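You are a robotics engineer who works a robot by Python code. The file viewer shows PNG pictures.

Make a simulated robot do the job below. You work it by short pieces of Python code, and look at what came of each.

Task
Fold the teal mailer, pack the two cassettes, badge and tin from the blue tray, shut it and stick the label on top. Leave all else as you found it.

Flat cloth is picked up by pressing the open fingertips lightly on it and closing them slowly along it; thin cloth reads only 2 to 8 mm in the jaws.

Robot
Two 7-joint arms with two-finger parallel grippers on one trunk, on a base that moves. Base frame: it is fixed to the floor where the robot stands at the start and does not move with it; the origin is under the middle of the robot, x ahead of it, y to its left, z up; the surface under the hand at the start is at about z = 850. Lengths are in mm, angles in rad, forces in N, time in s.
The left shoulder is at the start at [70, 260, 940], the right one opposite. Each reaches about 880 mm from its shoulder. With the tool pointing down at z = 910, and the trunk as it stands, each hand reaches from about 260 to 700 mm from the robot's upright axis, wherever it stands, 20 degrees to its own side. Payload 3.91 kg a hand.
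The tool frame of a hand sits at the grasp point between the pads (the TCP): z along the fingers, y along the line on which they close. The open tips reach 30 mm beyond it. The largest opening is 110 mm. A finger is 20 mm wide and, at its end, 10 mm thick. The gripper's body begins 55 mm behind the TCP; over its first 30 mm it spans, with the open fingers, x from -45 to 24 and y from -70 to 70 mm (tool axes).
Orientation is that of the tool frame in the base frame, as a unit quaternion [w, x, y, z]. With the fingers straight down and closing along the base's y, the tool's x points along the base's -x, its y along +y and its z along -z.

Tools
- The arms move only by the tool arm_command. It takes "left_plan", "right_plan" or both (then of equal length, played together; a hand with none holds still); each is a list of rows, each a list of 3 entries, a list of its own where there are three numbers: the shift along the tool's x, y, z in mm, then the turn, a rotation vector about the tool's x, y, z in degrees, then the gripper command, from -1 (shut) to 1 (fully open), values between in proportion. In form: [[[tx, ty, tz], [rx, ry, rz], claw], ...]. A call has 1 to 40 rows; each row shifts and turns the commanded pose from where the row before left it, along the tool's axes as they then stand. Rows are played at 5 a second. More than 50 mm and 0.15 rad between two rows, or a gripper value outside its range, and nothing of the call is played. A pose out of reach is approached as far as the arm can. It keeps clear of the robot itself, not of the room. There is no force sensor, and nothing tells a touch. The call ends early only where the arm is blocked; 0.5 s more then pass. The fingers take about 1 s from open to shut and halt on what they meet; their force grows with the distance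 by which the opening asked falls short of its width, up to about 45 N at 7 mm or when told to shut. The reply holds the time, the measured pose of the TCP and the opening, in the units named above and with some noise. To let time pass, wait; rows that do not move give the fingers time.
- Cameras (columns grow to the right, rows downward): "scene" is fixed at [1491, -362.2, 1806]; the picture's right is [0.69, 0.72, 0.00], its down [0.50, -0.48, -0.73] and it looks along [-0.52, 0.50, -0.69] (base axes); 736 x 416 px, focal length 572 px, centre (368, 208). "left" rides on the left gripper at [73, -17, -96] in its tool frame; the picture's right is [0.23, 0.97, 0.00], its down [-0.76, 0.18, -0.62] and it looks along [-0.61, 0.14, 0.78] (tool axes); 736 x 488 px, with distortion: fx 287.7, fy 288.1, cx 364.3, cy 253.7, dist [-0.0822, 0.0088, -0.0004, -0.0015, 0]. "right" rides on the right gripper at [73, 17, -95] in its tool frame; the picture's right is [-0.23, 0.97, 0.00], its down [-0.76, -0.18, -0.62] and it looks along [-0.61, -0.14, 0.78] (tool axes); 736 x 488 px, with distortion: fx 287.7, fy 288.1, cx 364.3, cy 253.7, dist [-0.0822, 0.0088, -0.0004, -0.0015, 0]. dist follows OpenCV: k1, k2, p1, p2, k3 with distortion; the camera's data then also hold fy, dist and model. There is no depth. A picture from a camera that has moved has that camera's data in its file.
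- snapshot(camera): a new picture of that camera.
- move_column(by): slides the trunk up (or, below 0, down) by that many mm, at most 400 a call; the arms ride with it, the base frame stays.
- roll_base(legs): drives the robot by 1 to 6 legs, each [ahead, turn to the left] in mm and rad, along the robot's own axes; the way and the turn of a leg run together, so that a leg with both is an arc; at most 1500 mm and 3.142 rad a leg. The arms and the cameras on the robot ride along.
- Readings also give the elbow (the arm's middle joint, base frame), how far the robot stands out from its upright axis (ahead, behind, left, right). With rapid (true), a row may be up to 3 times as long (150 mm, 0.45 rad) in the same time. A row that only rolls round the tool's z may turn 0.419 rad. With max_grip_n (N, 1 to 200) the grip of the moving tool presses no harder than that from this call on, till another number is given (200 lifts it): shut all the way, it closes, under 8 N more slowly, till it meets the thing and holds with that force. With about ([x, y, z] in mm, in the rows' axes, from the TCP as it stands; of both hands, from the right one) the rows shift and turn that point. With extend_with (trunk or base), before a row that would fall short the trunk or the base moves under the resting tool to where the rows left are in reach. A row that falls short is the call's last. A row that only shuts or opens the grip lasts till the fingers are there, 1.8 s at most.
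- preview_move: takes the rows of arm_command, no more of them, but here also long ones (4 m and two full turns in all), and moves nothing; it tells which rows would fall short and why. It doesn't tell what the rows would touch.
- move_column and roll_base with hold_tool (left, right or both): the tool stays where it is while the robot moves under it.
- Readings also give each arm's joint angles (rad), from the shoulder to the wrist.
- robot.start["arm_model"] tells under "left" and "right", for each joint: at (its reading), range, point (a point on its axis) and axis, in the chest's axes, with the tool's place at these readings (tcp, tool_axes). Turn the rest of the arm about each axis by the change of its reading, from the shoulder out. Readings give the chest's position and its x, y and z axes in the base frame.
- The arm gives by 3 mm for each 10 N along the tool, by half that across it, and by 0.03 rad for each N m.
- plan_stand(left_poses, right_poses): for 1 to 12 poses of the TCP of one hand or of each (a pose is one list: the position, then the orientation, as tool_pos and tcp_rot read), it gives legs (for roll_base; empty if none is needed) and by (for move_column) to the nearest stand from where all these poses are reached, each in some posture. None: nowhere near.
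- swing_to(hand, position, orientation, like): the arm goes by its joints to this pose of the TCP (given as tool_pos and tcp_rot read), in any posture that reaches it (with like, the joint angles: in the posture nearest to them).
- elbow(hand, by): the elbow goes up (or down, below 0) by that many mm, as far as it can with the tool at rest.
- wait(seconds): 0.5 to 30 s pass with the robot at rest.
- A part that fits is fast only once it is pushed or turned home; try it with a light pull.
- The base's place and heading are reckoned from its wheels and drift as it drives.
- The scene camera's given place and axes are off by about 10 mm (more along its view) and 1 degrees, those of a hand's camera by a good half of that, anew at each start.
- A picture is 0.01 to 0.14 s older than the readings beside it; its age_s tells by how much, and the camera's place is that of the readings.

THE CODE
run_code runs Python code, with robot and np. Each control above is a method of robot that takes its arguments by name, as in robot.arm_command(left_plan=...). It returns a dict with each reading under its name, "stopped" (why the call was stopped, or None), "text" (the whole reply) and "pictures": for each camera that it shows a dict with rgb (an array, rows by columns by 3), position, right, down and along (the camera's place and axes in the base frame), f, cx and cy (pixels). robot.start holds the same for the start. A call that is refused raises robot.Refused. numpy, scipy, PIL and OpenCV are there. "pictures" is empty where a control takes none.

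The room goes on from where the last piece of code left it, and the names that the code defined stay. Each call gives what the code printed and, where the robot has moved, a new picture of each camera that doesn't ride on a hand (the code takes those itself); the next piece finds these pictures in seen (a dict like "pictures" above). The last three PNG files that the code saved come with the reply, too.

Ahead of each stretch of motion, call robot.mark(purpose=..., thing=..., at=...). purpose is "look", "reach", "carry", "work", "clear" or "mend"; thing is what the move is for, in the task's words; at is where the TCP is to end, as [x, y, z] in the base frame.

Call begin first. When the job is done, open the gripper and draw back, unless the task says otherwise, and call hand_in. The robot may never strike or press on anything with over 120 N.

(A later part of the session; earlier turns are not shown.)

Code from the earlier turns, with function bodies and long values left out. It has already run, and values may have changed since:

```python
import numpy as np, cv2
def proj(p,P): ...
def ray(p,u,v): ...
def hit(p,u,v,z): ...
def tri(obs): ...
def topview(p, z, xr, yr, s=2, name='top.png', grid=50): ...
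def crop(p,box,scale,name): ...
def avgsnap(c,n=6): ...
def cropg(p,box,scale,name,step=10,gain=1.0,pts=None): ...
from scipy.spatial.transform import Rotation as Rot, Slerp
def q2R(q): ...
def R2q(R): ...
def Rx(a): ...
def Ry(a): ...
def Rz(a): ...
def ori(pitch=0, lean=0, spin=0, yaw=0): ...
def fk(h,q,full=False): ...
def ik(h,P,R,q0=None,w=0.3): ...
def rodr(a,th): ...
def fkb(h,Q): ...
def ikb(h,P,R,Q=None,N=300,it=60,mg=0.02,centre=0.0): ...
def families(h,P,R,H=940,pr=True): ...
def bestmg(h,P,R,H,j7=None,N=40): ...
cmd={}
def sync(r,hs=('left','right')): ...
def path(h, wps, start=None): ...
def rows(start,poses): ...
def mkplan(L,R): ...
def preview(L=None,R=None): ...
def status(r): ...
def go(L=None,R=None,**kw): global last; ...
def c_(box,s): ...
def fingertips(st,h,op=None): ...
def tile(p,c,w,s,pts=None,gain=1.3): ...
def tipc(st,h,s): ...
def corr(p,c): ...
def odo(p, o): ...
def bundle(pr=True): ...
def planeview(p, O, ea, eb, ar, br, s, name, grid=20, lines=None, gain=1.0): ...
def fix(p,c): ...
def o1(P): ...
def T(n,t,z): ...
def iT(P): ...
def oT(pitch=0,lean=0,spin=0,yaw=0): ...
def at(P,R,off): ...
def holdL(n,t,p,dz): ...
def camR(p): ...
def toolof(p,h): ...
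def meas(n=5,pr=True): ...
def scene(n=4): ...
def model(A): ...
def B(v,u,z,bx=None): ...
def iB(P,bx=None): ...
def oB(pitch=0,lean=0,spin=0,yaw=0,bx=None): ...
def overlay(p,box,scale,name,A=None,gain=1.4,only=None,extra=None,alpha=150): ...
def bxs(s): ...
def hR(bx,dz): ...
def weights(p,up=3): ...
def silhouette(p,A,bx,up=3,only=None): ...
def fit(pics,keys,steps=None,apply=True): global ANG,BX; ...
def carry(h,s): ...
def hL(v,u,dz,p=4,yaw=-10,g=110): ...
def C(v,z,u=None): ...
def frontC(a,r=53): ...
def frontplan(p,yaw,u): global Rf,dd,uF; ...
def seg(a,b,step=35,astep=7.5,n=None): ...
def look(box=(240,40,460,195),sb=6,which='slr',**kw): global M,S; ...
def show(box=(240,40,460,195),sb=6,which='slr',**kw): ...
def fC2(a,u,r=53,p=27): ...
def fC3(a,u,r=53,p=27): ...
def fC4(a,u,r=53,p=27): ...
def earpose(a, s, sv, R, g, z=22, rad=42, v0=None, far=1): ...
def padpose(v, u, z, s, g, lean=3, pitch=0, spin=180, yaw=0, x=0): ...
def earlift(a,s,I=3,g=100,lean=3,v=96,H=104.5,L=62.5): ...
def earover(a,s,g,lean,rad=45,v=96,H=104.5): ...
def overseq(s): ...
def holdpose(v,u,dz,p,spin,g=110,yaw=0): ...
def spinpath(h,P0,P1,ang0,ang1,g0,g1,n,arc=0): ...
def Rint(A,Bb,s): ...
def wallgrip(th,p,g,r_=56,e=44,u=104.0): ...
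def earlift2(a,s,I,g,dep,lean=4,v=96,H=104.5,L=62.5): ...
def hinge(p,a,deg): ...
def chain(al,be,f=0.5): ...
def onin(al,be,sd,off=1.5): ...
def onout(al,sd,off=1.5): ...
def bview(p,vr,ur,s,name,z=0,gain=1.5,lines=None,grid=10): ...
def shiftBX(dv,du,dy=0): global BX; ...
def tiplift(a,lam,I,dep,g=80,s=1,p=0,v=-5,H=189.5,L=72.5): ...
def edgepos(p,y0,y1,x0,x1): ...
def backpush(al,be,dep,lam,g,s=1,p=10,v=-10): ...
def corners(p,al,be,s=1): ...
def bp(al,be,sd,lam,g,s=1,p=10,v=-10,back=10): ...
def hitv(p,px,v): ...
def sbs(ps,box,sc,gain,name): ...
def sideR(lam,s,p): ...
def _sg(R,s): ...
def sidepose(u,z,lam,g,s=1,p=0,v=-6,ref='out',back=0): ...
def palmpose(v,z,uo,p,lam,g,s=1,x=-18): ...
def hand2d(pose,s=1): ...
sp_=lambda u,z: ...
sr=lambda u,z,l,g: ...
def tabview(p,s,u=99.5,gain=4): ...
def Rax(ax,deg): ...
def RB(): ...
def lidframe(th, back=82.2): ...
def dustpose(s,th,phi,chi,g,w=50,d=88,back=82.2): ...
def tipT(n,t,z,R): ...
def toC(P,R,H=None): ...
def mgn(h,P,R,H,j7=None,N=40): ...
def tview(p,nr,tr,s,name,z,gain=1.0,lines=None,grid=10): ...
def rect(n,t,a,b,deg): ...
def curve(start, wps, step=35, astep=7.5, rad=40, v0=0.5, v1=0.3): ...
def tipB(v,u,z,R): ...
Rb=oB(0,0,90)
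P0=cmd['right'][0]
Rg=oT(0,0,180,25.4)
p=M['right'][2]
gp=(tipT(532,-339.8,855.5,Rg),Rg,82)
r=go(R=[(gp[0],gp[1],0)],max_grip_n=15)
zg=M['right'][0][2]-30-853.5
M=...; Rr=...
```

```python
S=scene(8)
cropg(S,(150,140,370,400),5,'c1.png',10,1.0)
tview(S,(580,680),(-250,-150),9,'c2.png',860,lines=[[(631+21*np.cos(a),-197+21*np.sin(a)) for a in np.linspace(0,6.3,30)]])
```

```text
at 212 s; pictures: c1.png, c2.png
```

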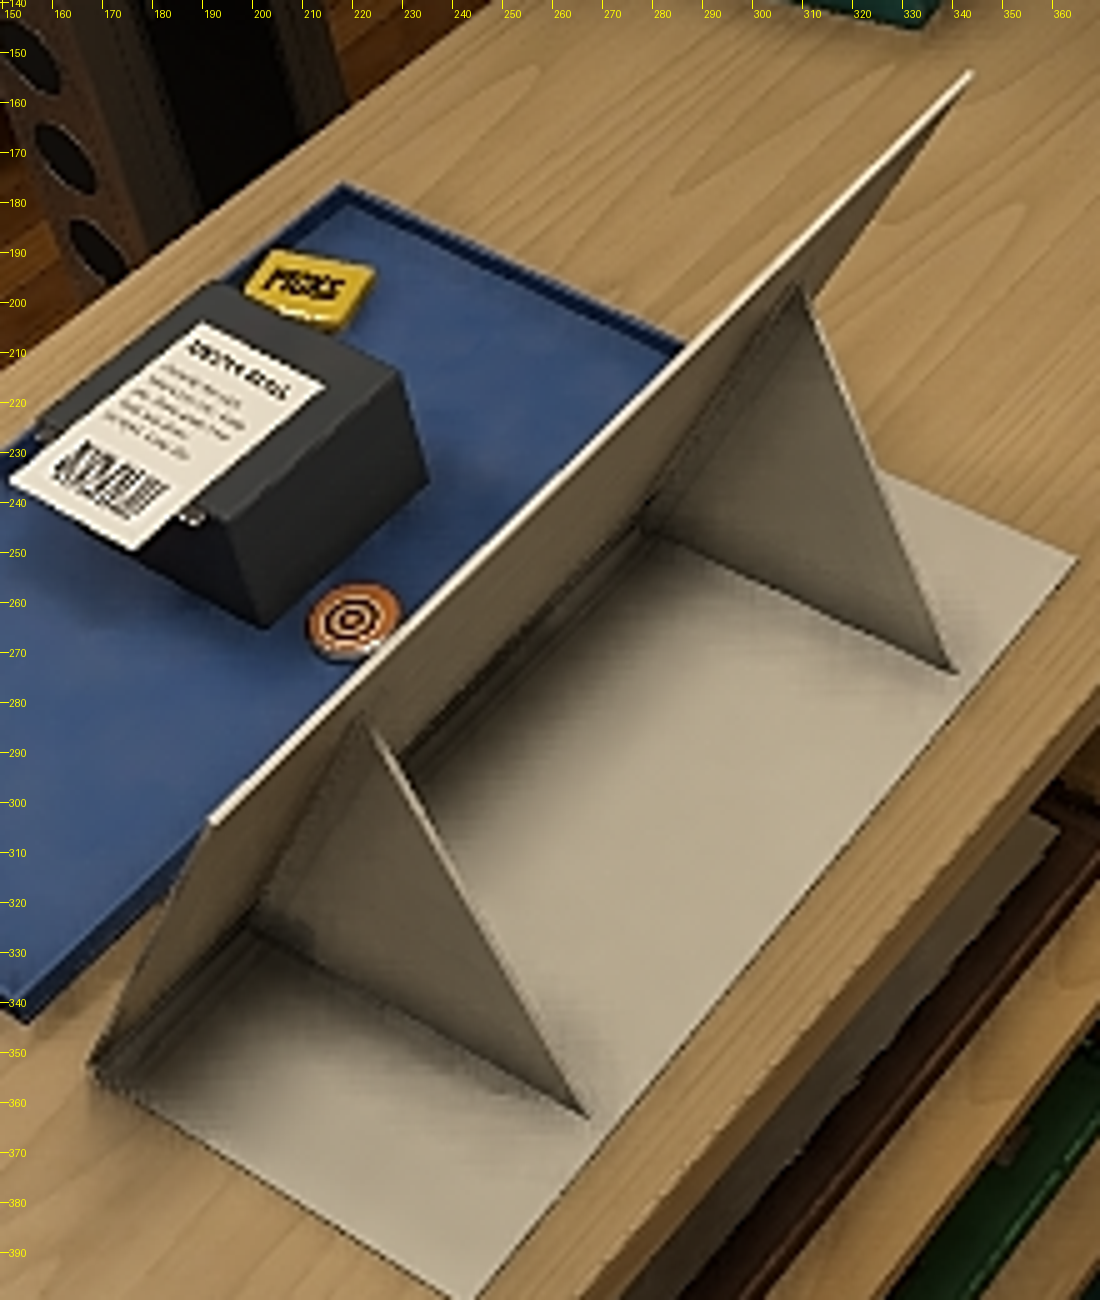

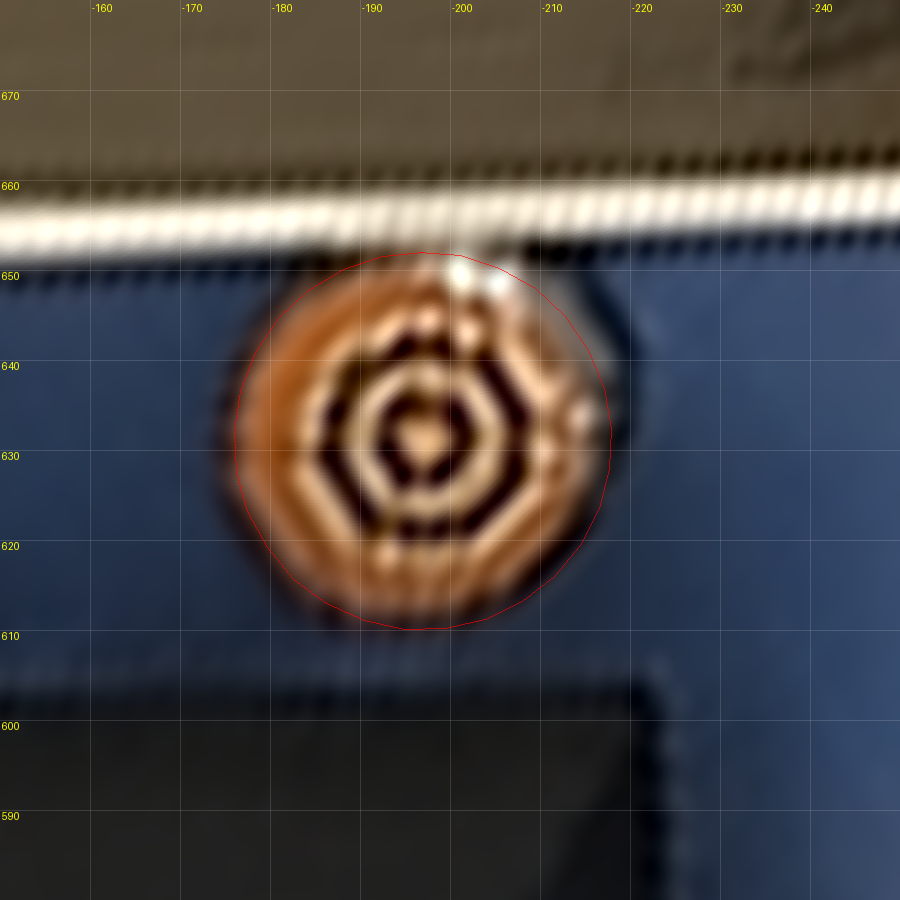

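```python
b0=iT(hit(S,167.5,354,850));b1=iT(hit(S,365,251.5,850));b2=iT(hit(S,324.8,233.5,850));print(b0,b1,b2)
def hit_t(p,u,v,t):
    a=iT(p['position']);b=iT(hit(p,u,v,850));s=(t-a[1])/(b[1]-a[1]);return a+(b-a)*s
print(hit_t(S,191.5,303.5,b0[1]),hit_t(S,343,154,b1[1]))
f1=iT(hit(S,199.5,325,851));print(f1,hit_t(S,221,282,f1[1]))
f2=iT(hit(S,277,245,851));print(f2,hit_t(S,308,196,f2[1]))
```

```text
[ 702.06332195 -415.07349892  850.        ] [875.37879954  12.37245952 850.        ] [765.16475604   8.22899708 850.        ]
[ 859.93630111 -415.07349892 1126.48032209] [ 830.4328546    12.37245952 1110.27607928]
[ 705.92761654 -333.65952368  851.        ] [ 825.18404554 -333.65952368 1068.66025635]
[695.41805303 -80.7894821  851.        ] [ 809.96772149  -80.7894821  1059.87794145]
at 212 s; pictures: none, as the robot has not moved
```

```python
P0=cmd['right'][0]
Rd=oT(0,0,180,-3)
Rr=curve((P0,Rb,79),[(tipB(-3,2,118,Rb),Rb,79,35),(tipB(-10,-190,120,Rb),Rint(Rb,Rd,0.15),74,80),(tipT(631,-195,975,Rd),Rd,62,30),(tipT(631,-195,915,Rd),Rd,62)],step=45)
for x in Rr: print(iB(x[0]+x[1]@[0,0,30]).round(0),iT(x[0]+x[1]@[0,0,30]).round(0),round(np.degrees(Rot.from_matrix(x[1].T@Rb).magnitude())))
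pv=preview(R=Rr)
if 'every row is in reach' in pv['text']:
    robot.mark(purpose="clear",thing="green cassette",at=list(map(float,tipB(-3,2,100,Rb))))
    go(R=[(P0,Rb,79)],max_grip_n=200)
    robot.mark(purpose="reach",thing="badge",at=list(map(float,tipT(631,-197,854.5,Rd))))
    go(R=Rr)
    M=meas();p=M['right'][2];pB=p;S=scene()
    tview(p,(580,680),(-250,-150),9,'c1.png',858,lines=[[(631+21*np.cos(a),-197+21*np.sin(a)) for a in np.linspace(0,6.3,30)]])
    cropg(p,(0,0,736,488),2,'right.png',50,1.0)
    show(which='l')
```

```text
[-3.  2. 49.] [493. 380. 903.] 0
[-3.  1. 92.] [493. 380. 945.] 0
[ -4. -29. 118.] [498. 350. 972.] 2
[ -6. -73. 119.] [506. 307. 972.] 4
[  -7. -117.  119.] [513. 263. 973.] 7
[  -8. -161.  120.] [522. 220. 973.] 10
[  -8. -205.  120.] [531. 177. 973.] 15
[  -7. -249.  120.] [542. 134. 974.] 21
[  -4. -293.  120.] [553.  92. 974.] 28
[  -2. -337.  121.] [565.  49. 974.] 35
[   0. -381.  121.] [576.   7. 974.] 42
[   3. -425.  121.] [588. -36. 974.] 49
[   5. -469.  121.] [599. -78. 975.] 56
[   8. -513.  121.] [ 611. -121.  975.] 63
[  10. -557.  121.] [ 622. -163.  975.] 70
[  12. -588.  104.] [ 631. -193.  957.] 75
[  12. -590.   78.] [ 631. -195.  932.] 75
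[  12. -590.   62.] [ 631. -195.  915.] 75
every row is in reach
left [ 404.8  684.2 1103.5] err [0.7 0.  0.3] rot [-0.  0.  0.] open 29.7 q [ 2.31  0.66 -2.22  1.6  -1.07  0.81 -1.91]
right [392.7 481.1 906.7] err [-0.2 -1.5  2.2] rot [-0.2 -0.4 -0.1] open 78.6 q [ 1.84 -0.27 -1.96  1.36 -1.17  0.35  1.46]
t 212.3 stopped None chest [-59.2, 277.7, 1157.9]
left [ 404.9  684.  1103.5] err [ 0.8 -0.2  0.3] rot [-0.  0.  0.] open 29.7 q [ 2.31  0.66 -2.22  1.6  -1.06  0.81 -1.91]
right [658.4 -48.5 947.4] err [-0.4 -2.6  2.4] rot [-0.3 -0.1 -0.1] open 61.8 q [ 1.94  0.64 -2.36  1.03 -1.24  0.53 -1.14]
t 216.5 stopped None chest [-59.1, 277.5, 1158.4]
left T [ 549.3  573.3 1104.1] err [-0.2  -0.67  0.91] rot [-0.08  0.12  0.22]
right T [ 628.9 -197.6  946.7] err [-2.09 -2.64  1.71] rot [-0.22 -0.09 -0.29]
at 217 s; pictures: scene, c1.png, right.png, left.png
```

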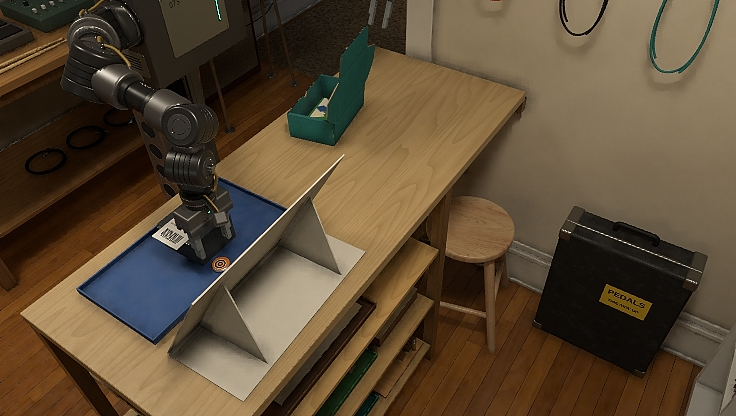

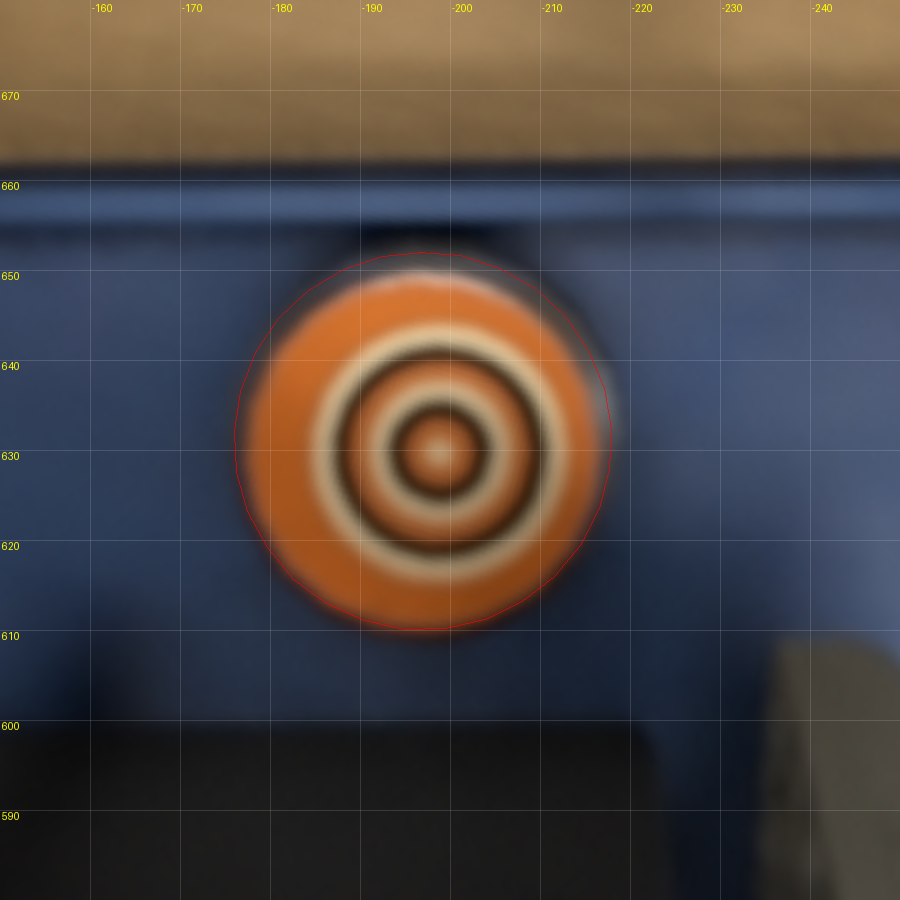

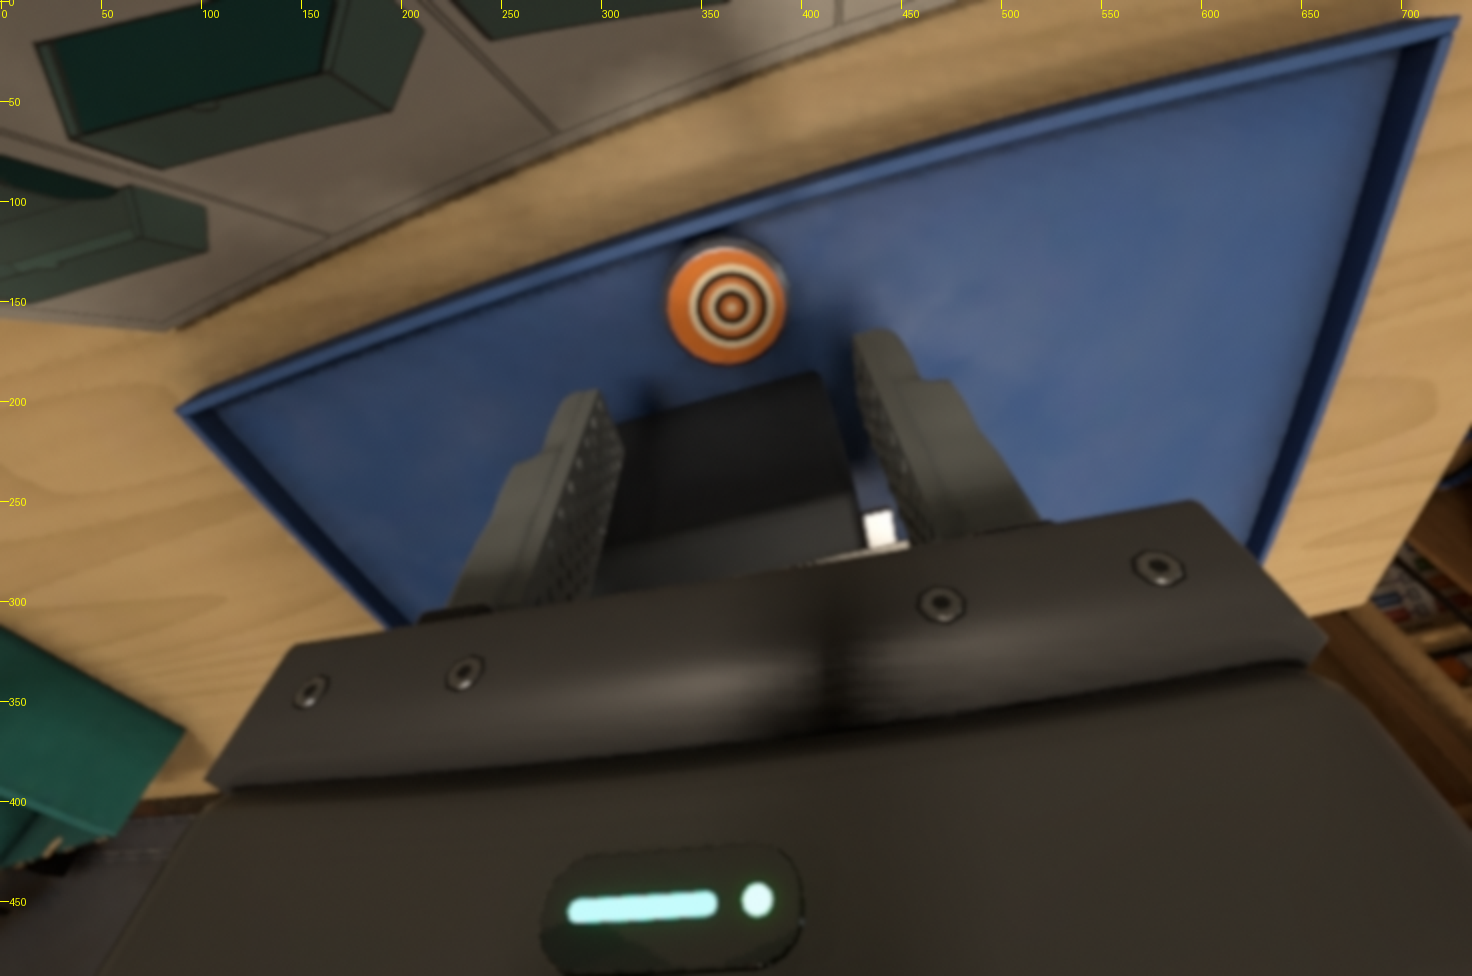

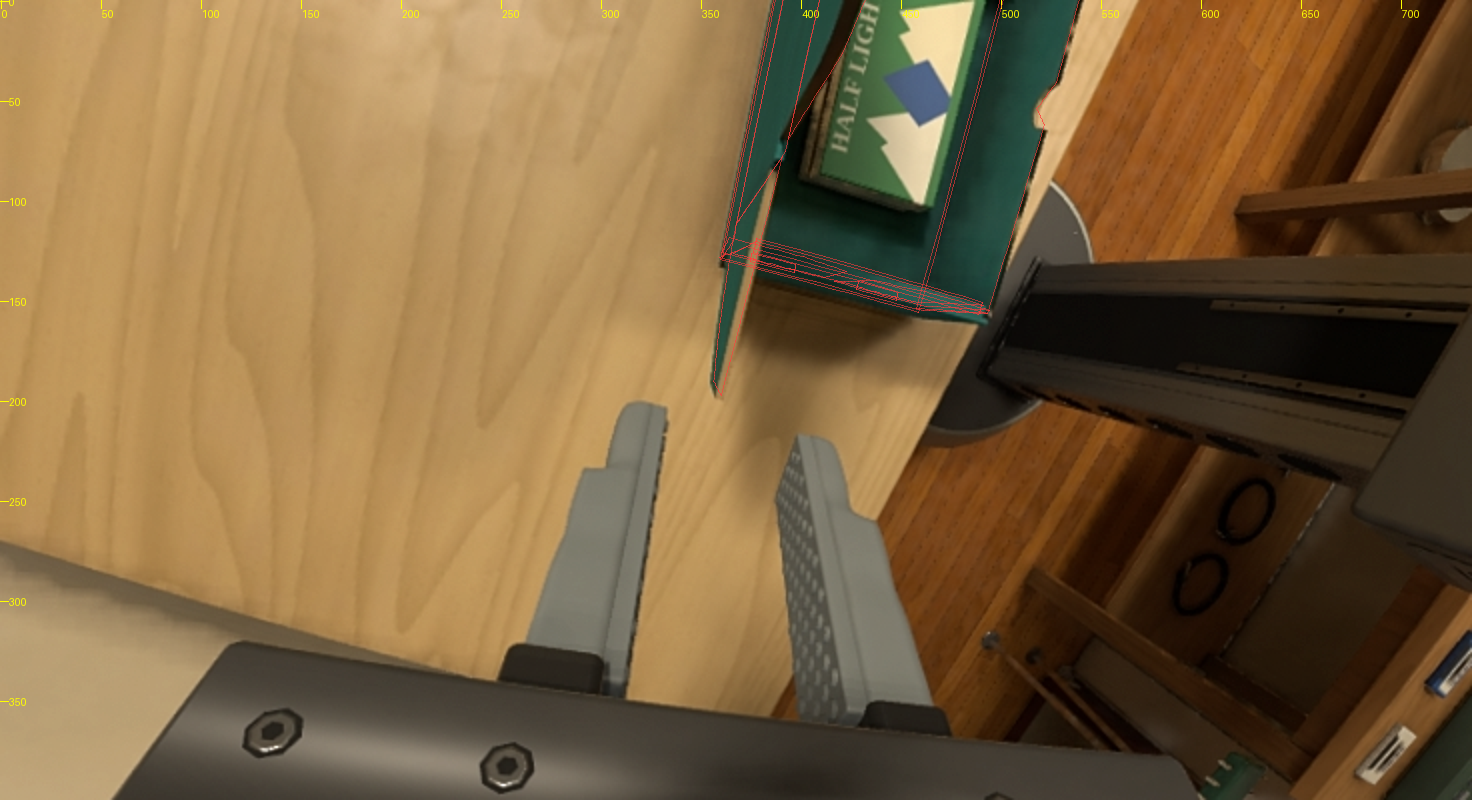

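```python
gp=(tipT(632,-194.8,853.0,Rd),Rd,54)
go(R=curve(cmd['right'],[gp],step=22,v1=0.2))
M=meas();zg=M['right'][0][2]-30-853.5;print('tips over floor',zg)
cropg(M['right'][2],(240,110,500,290),5,'right.png',10,1.3)
```

```text
left [ 404.9  683.9 1103.6] err [ 0.8 -0.3  0.4] rot [-0.1  0.1  0.1] open 29.7 q [ 2.31  0.66 -2.22  1.6  -1.07  0.81 -1.91]
right [660.  -49.5 886.1] err [ 0.2 -4.   3.1] rot [-0.3 -0.  -0.1] open 53.7 q [ 1.8   0.66 -2.27  0.99 -1.18  0.45 -1.14]
t 218.3 stopped None chest [-59.1, 277.4, 1158.3]
left T [ 549.4  573.2 1104.2] err [-0.11 -0.78  1.01] rot [-0.07  0.12  0.22]
right T [ 629.7 -199.3  884.5] err [-2.32 -4.47  1.54] rot [-0.19  0.01 -0.27]
tips over floor 1.041880731466449
at 218 s; pictures: scene, right.png
```

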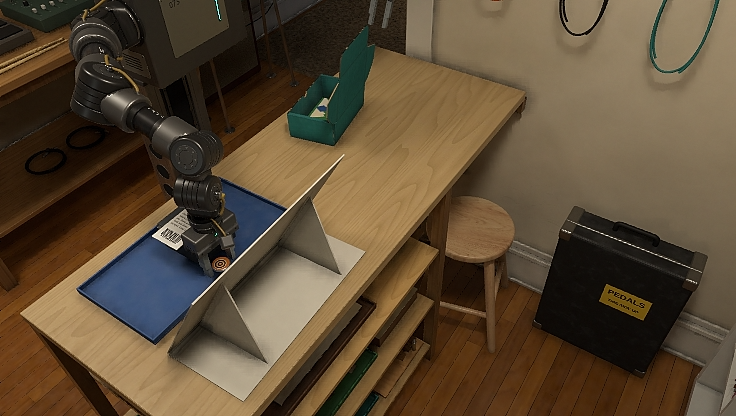

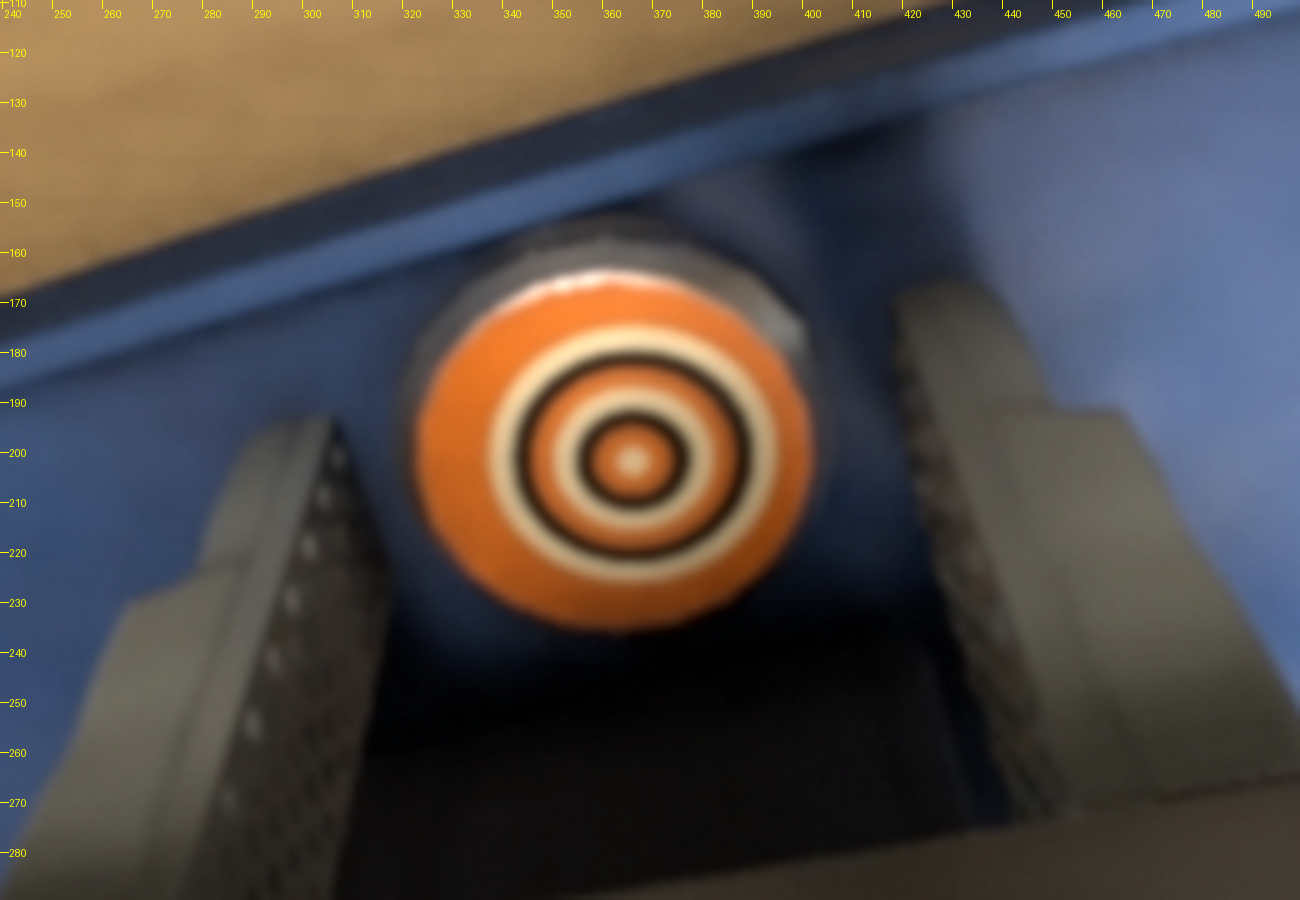

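```python
r=go(R=[(gp[0],gp[1],0)],max_grip_n=12)
M=meas();cropg(M['right'][2],(240,110,500,290),5,'c2.png',10,1.3)
if 36<r['right_opening']<45:
    Rr=curve(cmd['right'],[(tipT(632,-194.8,975,Rd),Rd,0,25),(tipB(-10,-190,120,Rb),Rint(Rb,Rd,0.15),0,80),(tipB(-4,33,118,Rb),Rb,0,35),(tipB(-4,33,34+1.5+0.3,Rb),Rb,0)],step=42,v1=0.2)
    for x in Rr: print(iB(x[0]+x[1]@[0,0,30]).round(0),iT(x[0]+x[1]@[0,0,30]).round(0),round(np.degrees(Rot.from_matrix(x[1].T@Rb).magnitude())))
    pv=preview(R=Rr)
    if 'every row is in reach' in pv['text']:
        robot.mark(purpose="carry",thing="badge",at=list(map(float,Rr[-1][0])))
        go(R=Rr)
        M=meas();print(iB(M['right'][0]));S=scene();show(which='lr')
```

```text
left [ 404.9  683.9 1103.5] err [ 0.8 -0.3  0.3] rot [-0.1  0.1  0.1] open 29.7 q [ 2.31  0.66 -2.22  1.6  -1.07  0.81 -1.91]
right [660.5 -49.4 886.1] err [ 0.7 -3.9  3.1] rot [-0.2 -0.  -0.1] open 42.8 q [ 1.8   0.66 -2.27  0.99 -1.18  0.45 -1.14]
t 219.7 stopped None chest [-59.1, 277.4, 1158.2]
left T [ 549.4  573.2 1104.2] err [-0.12 -0.77  1.01] rot [-0.07  0.12  0.22]
right T [ 631.5 -198.1  884.8] err [-0.48 -3.26  1.84] rot [-0.07 -0.02 -0.27]
[  13. -590.   26.] [ 632. -195.  879.] 75
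[  13. -590.   65.] [ 632. -195.  918.] 75
[  13. -589.  105.] [ 632. -194.  959.] 75
[  11. -555.  121.] [ 623. -162.  975.] 69
[   9. -515.  121.] [ 612. -122.  975.] 63
[   6. -474.  121.] [601. -83. 975.] 56
[   4. -433.  121.] [591. -44. 974.] 50
[   2. -393.  121.] [580.  -5. 974.] 44
[  -1. -352.  121.] [569.  35. 974.] 37
[  -3. -311.  120.] [558.  74. 974.] 31
[  -5. -271.  120.] [547. 113. 974.] 24
[  -7. -230.  120.] [537. 153. 974.] 18
[  -8. -189.  120.] [527. 192. 973.] 13
[  -8. -148.  120.] [519. 232. 973.] 10
[  -8. -108.  119.] [511. 272. 973.] 7
[ -7. -67. 119.] [503. 312. 972.] 5
[ -6. -26. 119.] [496. 352. 972.] 3
[ -5.  14. 116.] [489. 392. 969.] 1
[-4. 33. 86.] [485. 410. 940.] 0
[-4. 33. 62.] [485. 410. 915.] 0
[-4. 33. 46.] [485. 410. 900.] 0
[-4. 33. 36.] [485. 410. 889.] 0
every row is in reach
left [ 405.   684.  1103.5] err [ 0.9 -0.2  0.3] rot [-0.1 -0.   0.2] open 29.7 q [ 2.31  0.66 -2.22  1.6  -1.06  0.8  -1.91]
right [379.7 509.4 920. ] err [ 1.  -0.8  0.7] rot [-0.3  0.2 -0.3] open 42.8 q [ 1.88 -0.36 -1.97  1.27 -1.16  0.42  1.47]
t 224.6 stopped None chest [-59.0, 277.5, 1162.1]
left T [ 549.4  573.3 1104.1] err [-0.1  -0.7   0.91] rot [-0.08  0.12  0.22]
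right T [484.  408.3 919.9] err [-1.14 -2.16  0.56] rot [-0.25  0.24 -0.2 ]
[-5.57015027 31.12249525 66.36452994]
at 225 s; pictures: scene, c2.png, left.png, right.png
```

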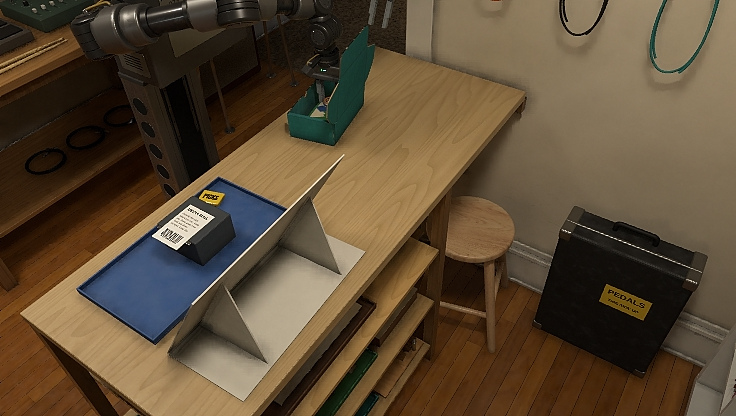

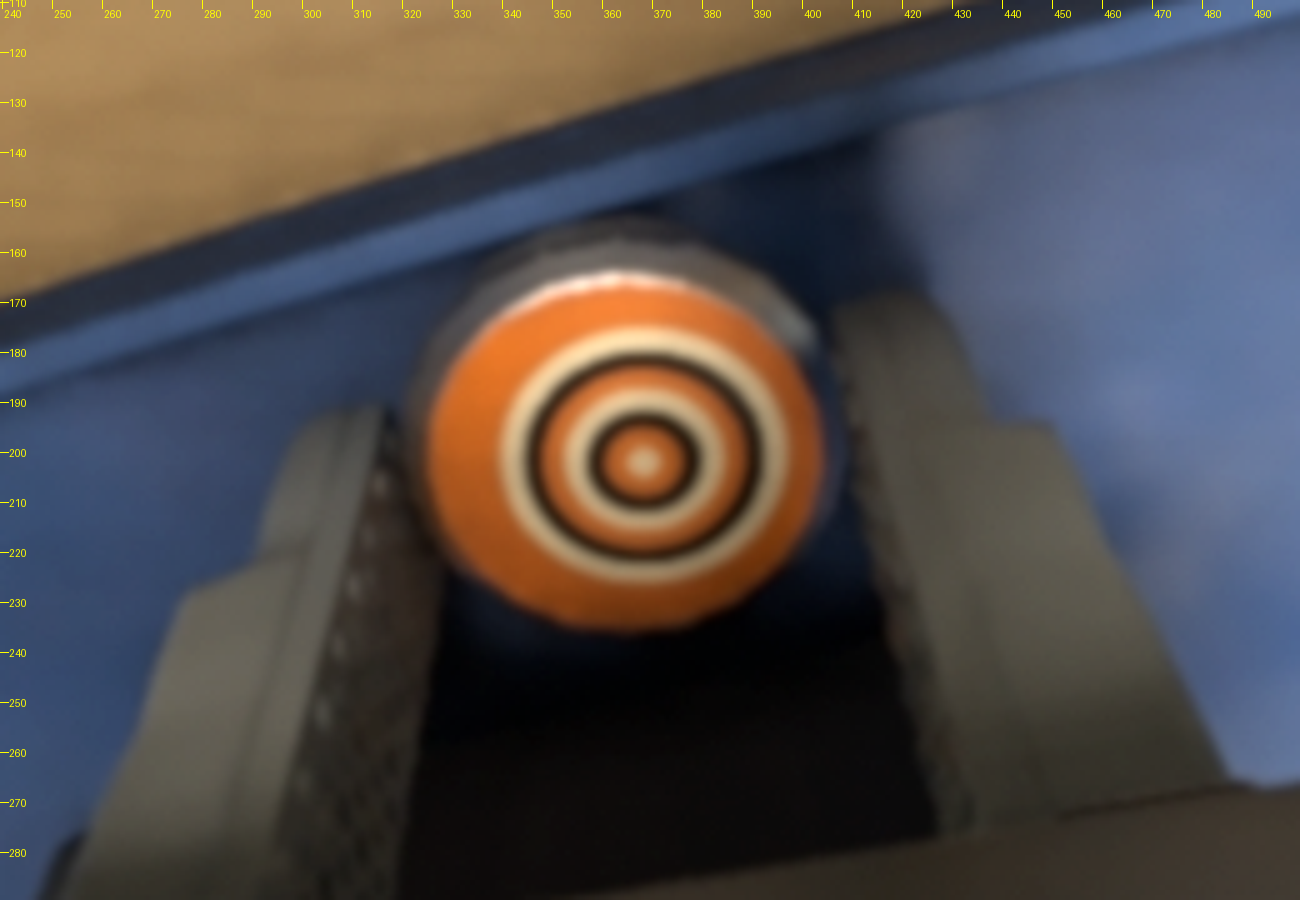

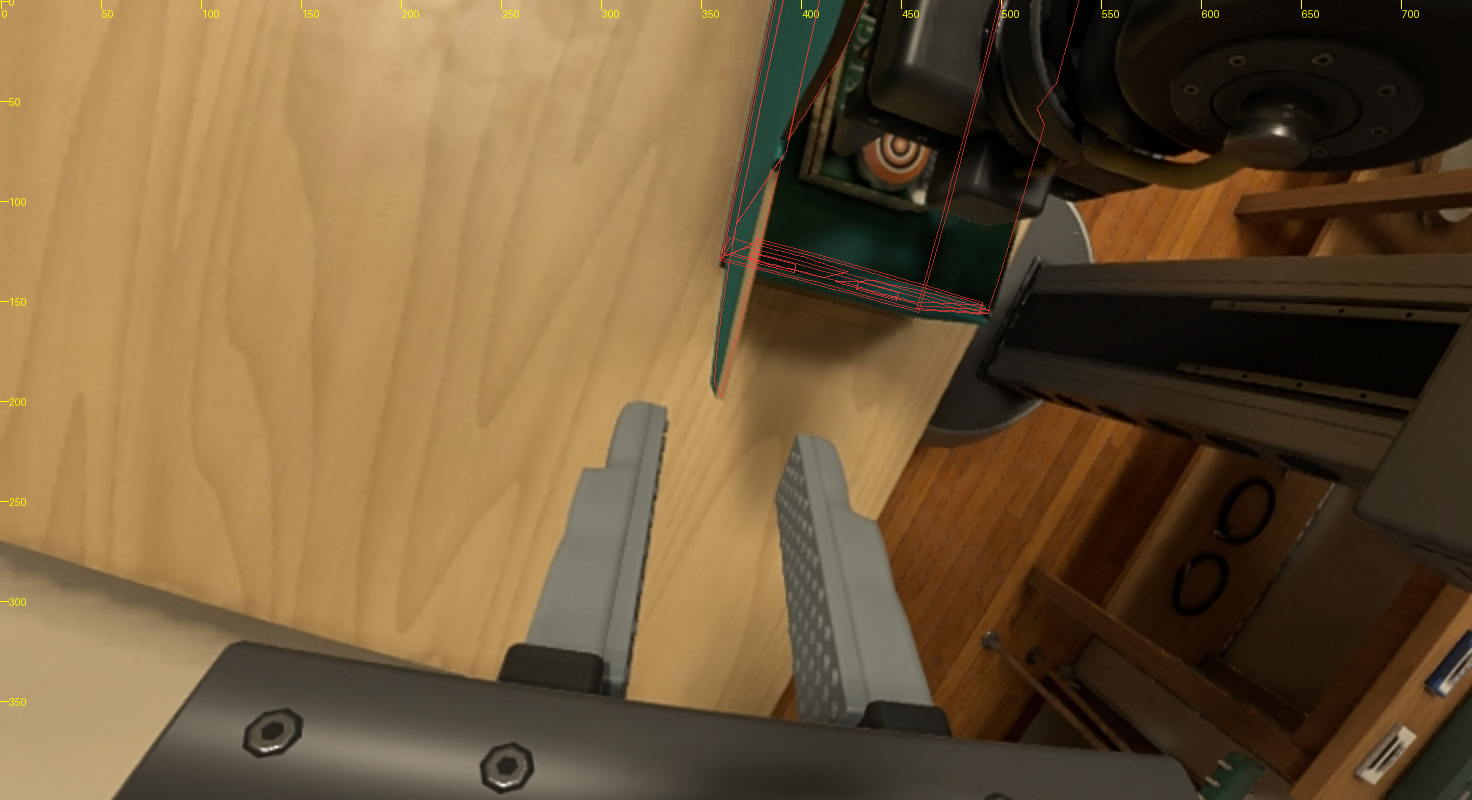

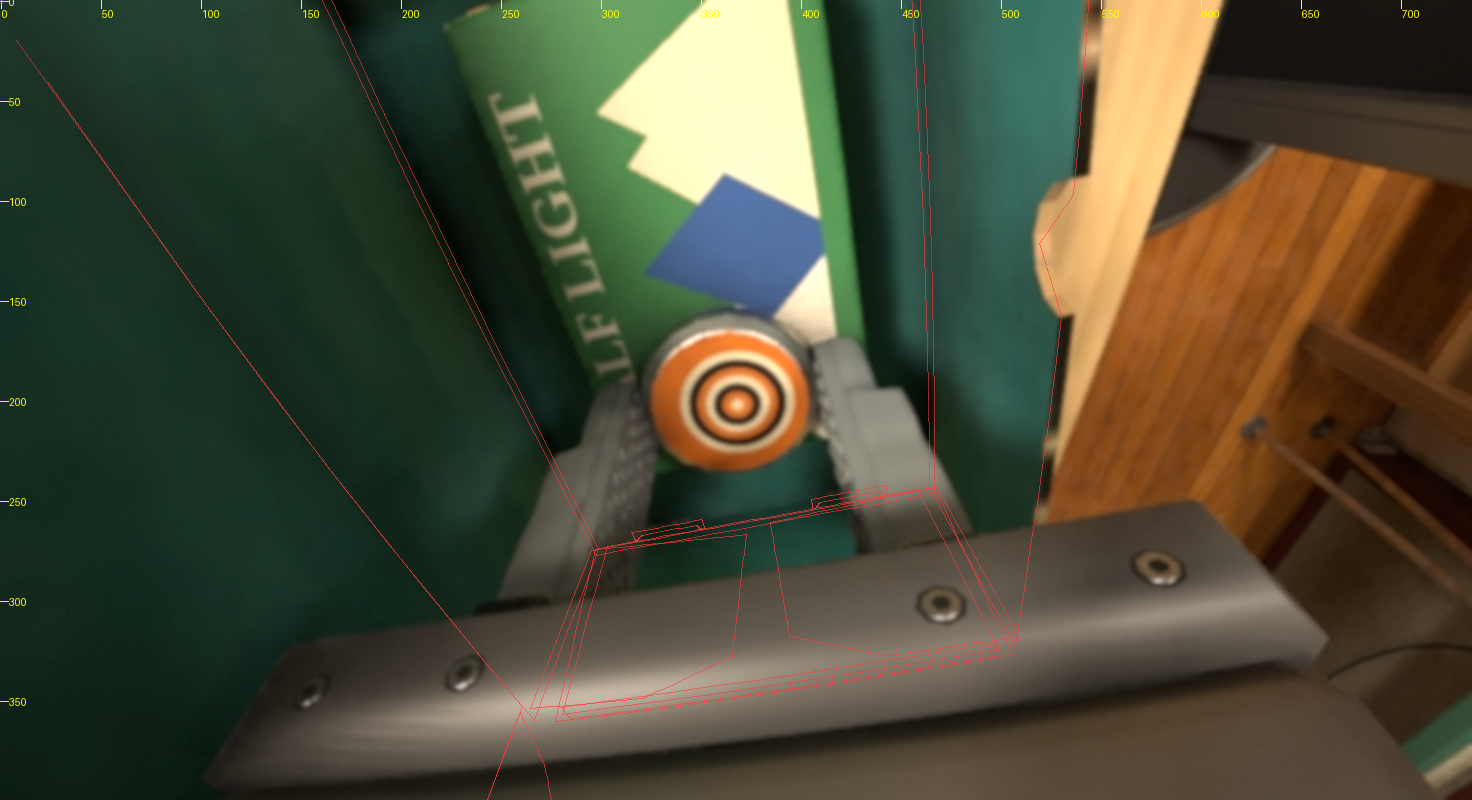

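```python
P0=cmd['right'][0]
Rt_=oT(0,0,180,18.4)
Rr=curve((P0,Rb,52),[(tipB(-4,33,112,Rb),Rb,52,35),(tipB(-30,-150,115,Rb),Rint(Rb,Rt_,0.28),55,80),(tipT(459.5,-52.5,955,Rt_),Rt_,58,35),(tipT(459.5,-52.5,900,Rt_),Rt_,58)],step=45)
for x in Rr: print(iB(x[0]+x[1]@[0,0,30]).round(0),iT(x[0]+x[1]@[0,0,30]).round(0),round(np.degrees(Rot.from_matrix(x[1].T@Rb).magnitude())))
pv=preview(R=Rr)
if 'every row is in reach' in pv['text']:
    robot.mark(purpose="clear",thing="badge",at=list(map(float,tipB(-4,33,100,Rb))))
    go(R=[(P0,Rb,52)],max_grip_n=200)
    robot.mark(purpose="reach",thing="tin",at=list(map(float,tipT(459,-54,855.5,Rt_))))
    go(R=Rr)
    M=meas();p=M['right'][2];S=scene()
    tview(p,(410,520),(-110,0),8,'c1.png',865.5,lines=[rect(458.5,-54.3,58,40.5,18.4)])
    cropg(p,(0,0,736,488),2,'right.png',50,1.0)
    show(which='l')
```

```text
[-4. 33. 65.] [485. 410. 918.] 0
[ -5.  22. 105.] [486. 400. 959.] 2
[-12. -20. 113.] [489. 357. 966.] 8
[-18. -65. 114.] [492. 312. 967.] 14
[ -25. -109.  114.] [494. 267. 968.] 21
[ -34. -149.  114.] [494. 227. 967.] 29
[ -43. -183.  113.] [492. 191. 966.] 36
[ -53. -214.  112.] [489. 158. 965.] 44
[ -64. -243.  110.] [484. 128. 964.] 51
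[ -74. -271.  109.] [480.  98. 962.] 59
[ -84. -300.  107.] [476.  68. 961.] 66
[ -95. -328.  106.] [472.  38. 959.] 74
[-105. -357.  104.] [468.   8. 958.] 81
[-115. -385.  103.] [464. -22. 956.] 89
[-125. -411.   89.] [460. -49. 943.] 95
[-126. -414.   63.] [460. -52. 917.] 96
[-126. -414.   46.] [460. -52. 900.] 96
every row is in reach
left [ 404.8  684.3 1103.5] err [0.7 0.1 0.3] rot [-0.1 -0.   0.2] open 29.7 q [ 2.31  0.66 -2.22  1.6  -1.06  0.8  -1.91]
right [379.6 509.7 919.8] err [ 0.9 -0.5  0.5] rot [-0.3  0.2 -0.3] open 52.0 q [ 1.88 -0.36 -1.97  1.27 -1.16  0.42  1.47]
t 225.2 stopped None chest [-59.2, 277.7, 1162.1]
left [ 405.   683.9 1103.5] err [ 0.9 -0.3  0.3] rot [-0.1  0.1  0. ] open 29.7 q [ 2.31  0.66 -2.22  1.6  -1.06  0.81 -1.91]
right [459.   52.7 932.4] err [-0.4 -1.   2.4] rot [-0.4  0.   0.1] open 57.7 q [ 2.11  0.82 -2.25  2.12 -1.17  0.17 -0.66]
t 229.3 stopped None chest [-59.0, 277.3, 1161.6]
left T [ 549.4  573.2 1104.1] err [-0.04 -0.8   0.92] rot [-0.07  0.13  0.22]
right T [459.4 -53.5 932.3] err [-0.11 -1.05  2.3 ] rot [-0.41 -0.04 -0.06]
at 229 s; pictures: scene, c1.png, right.png, left.png
```

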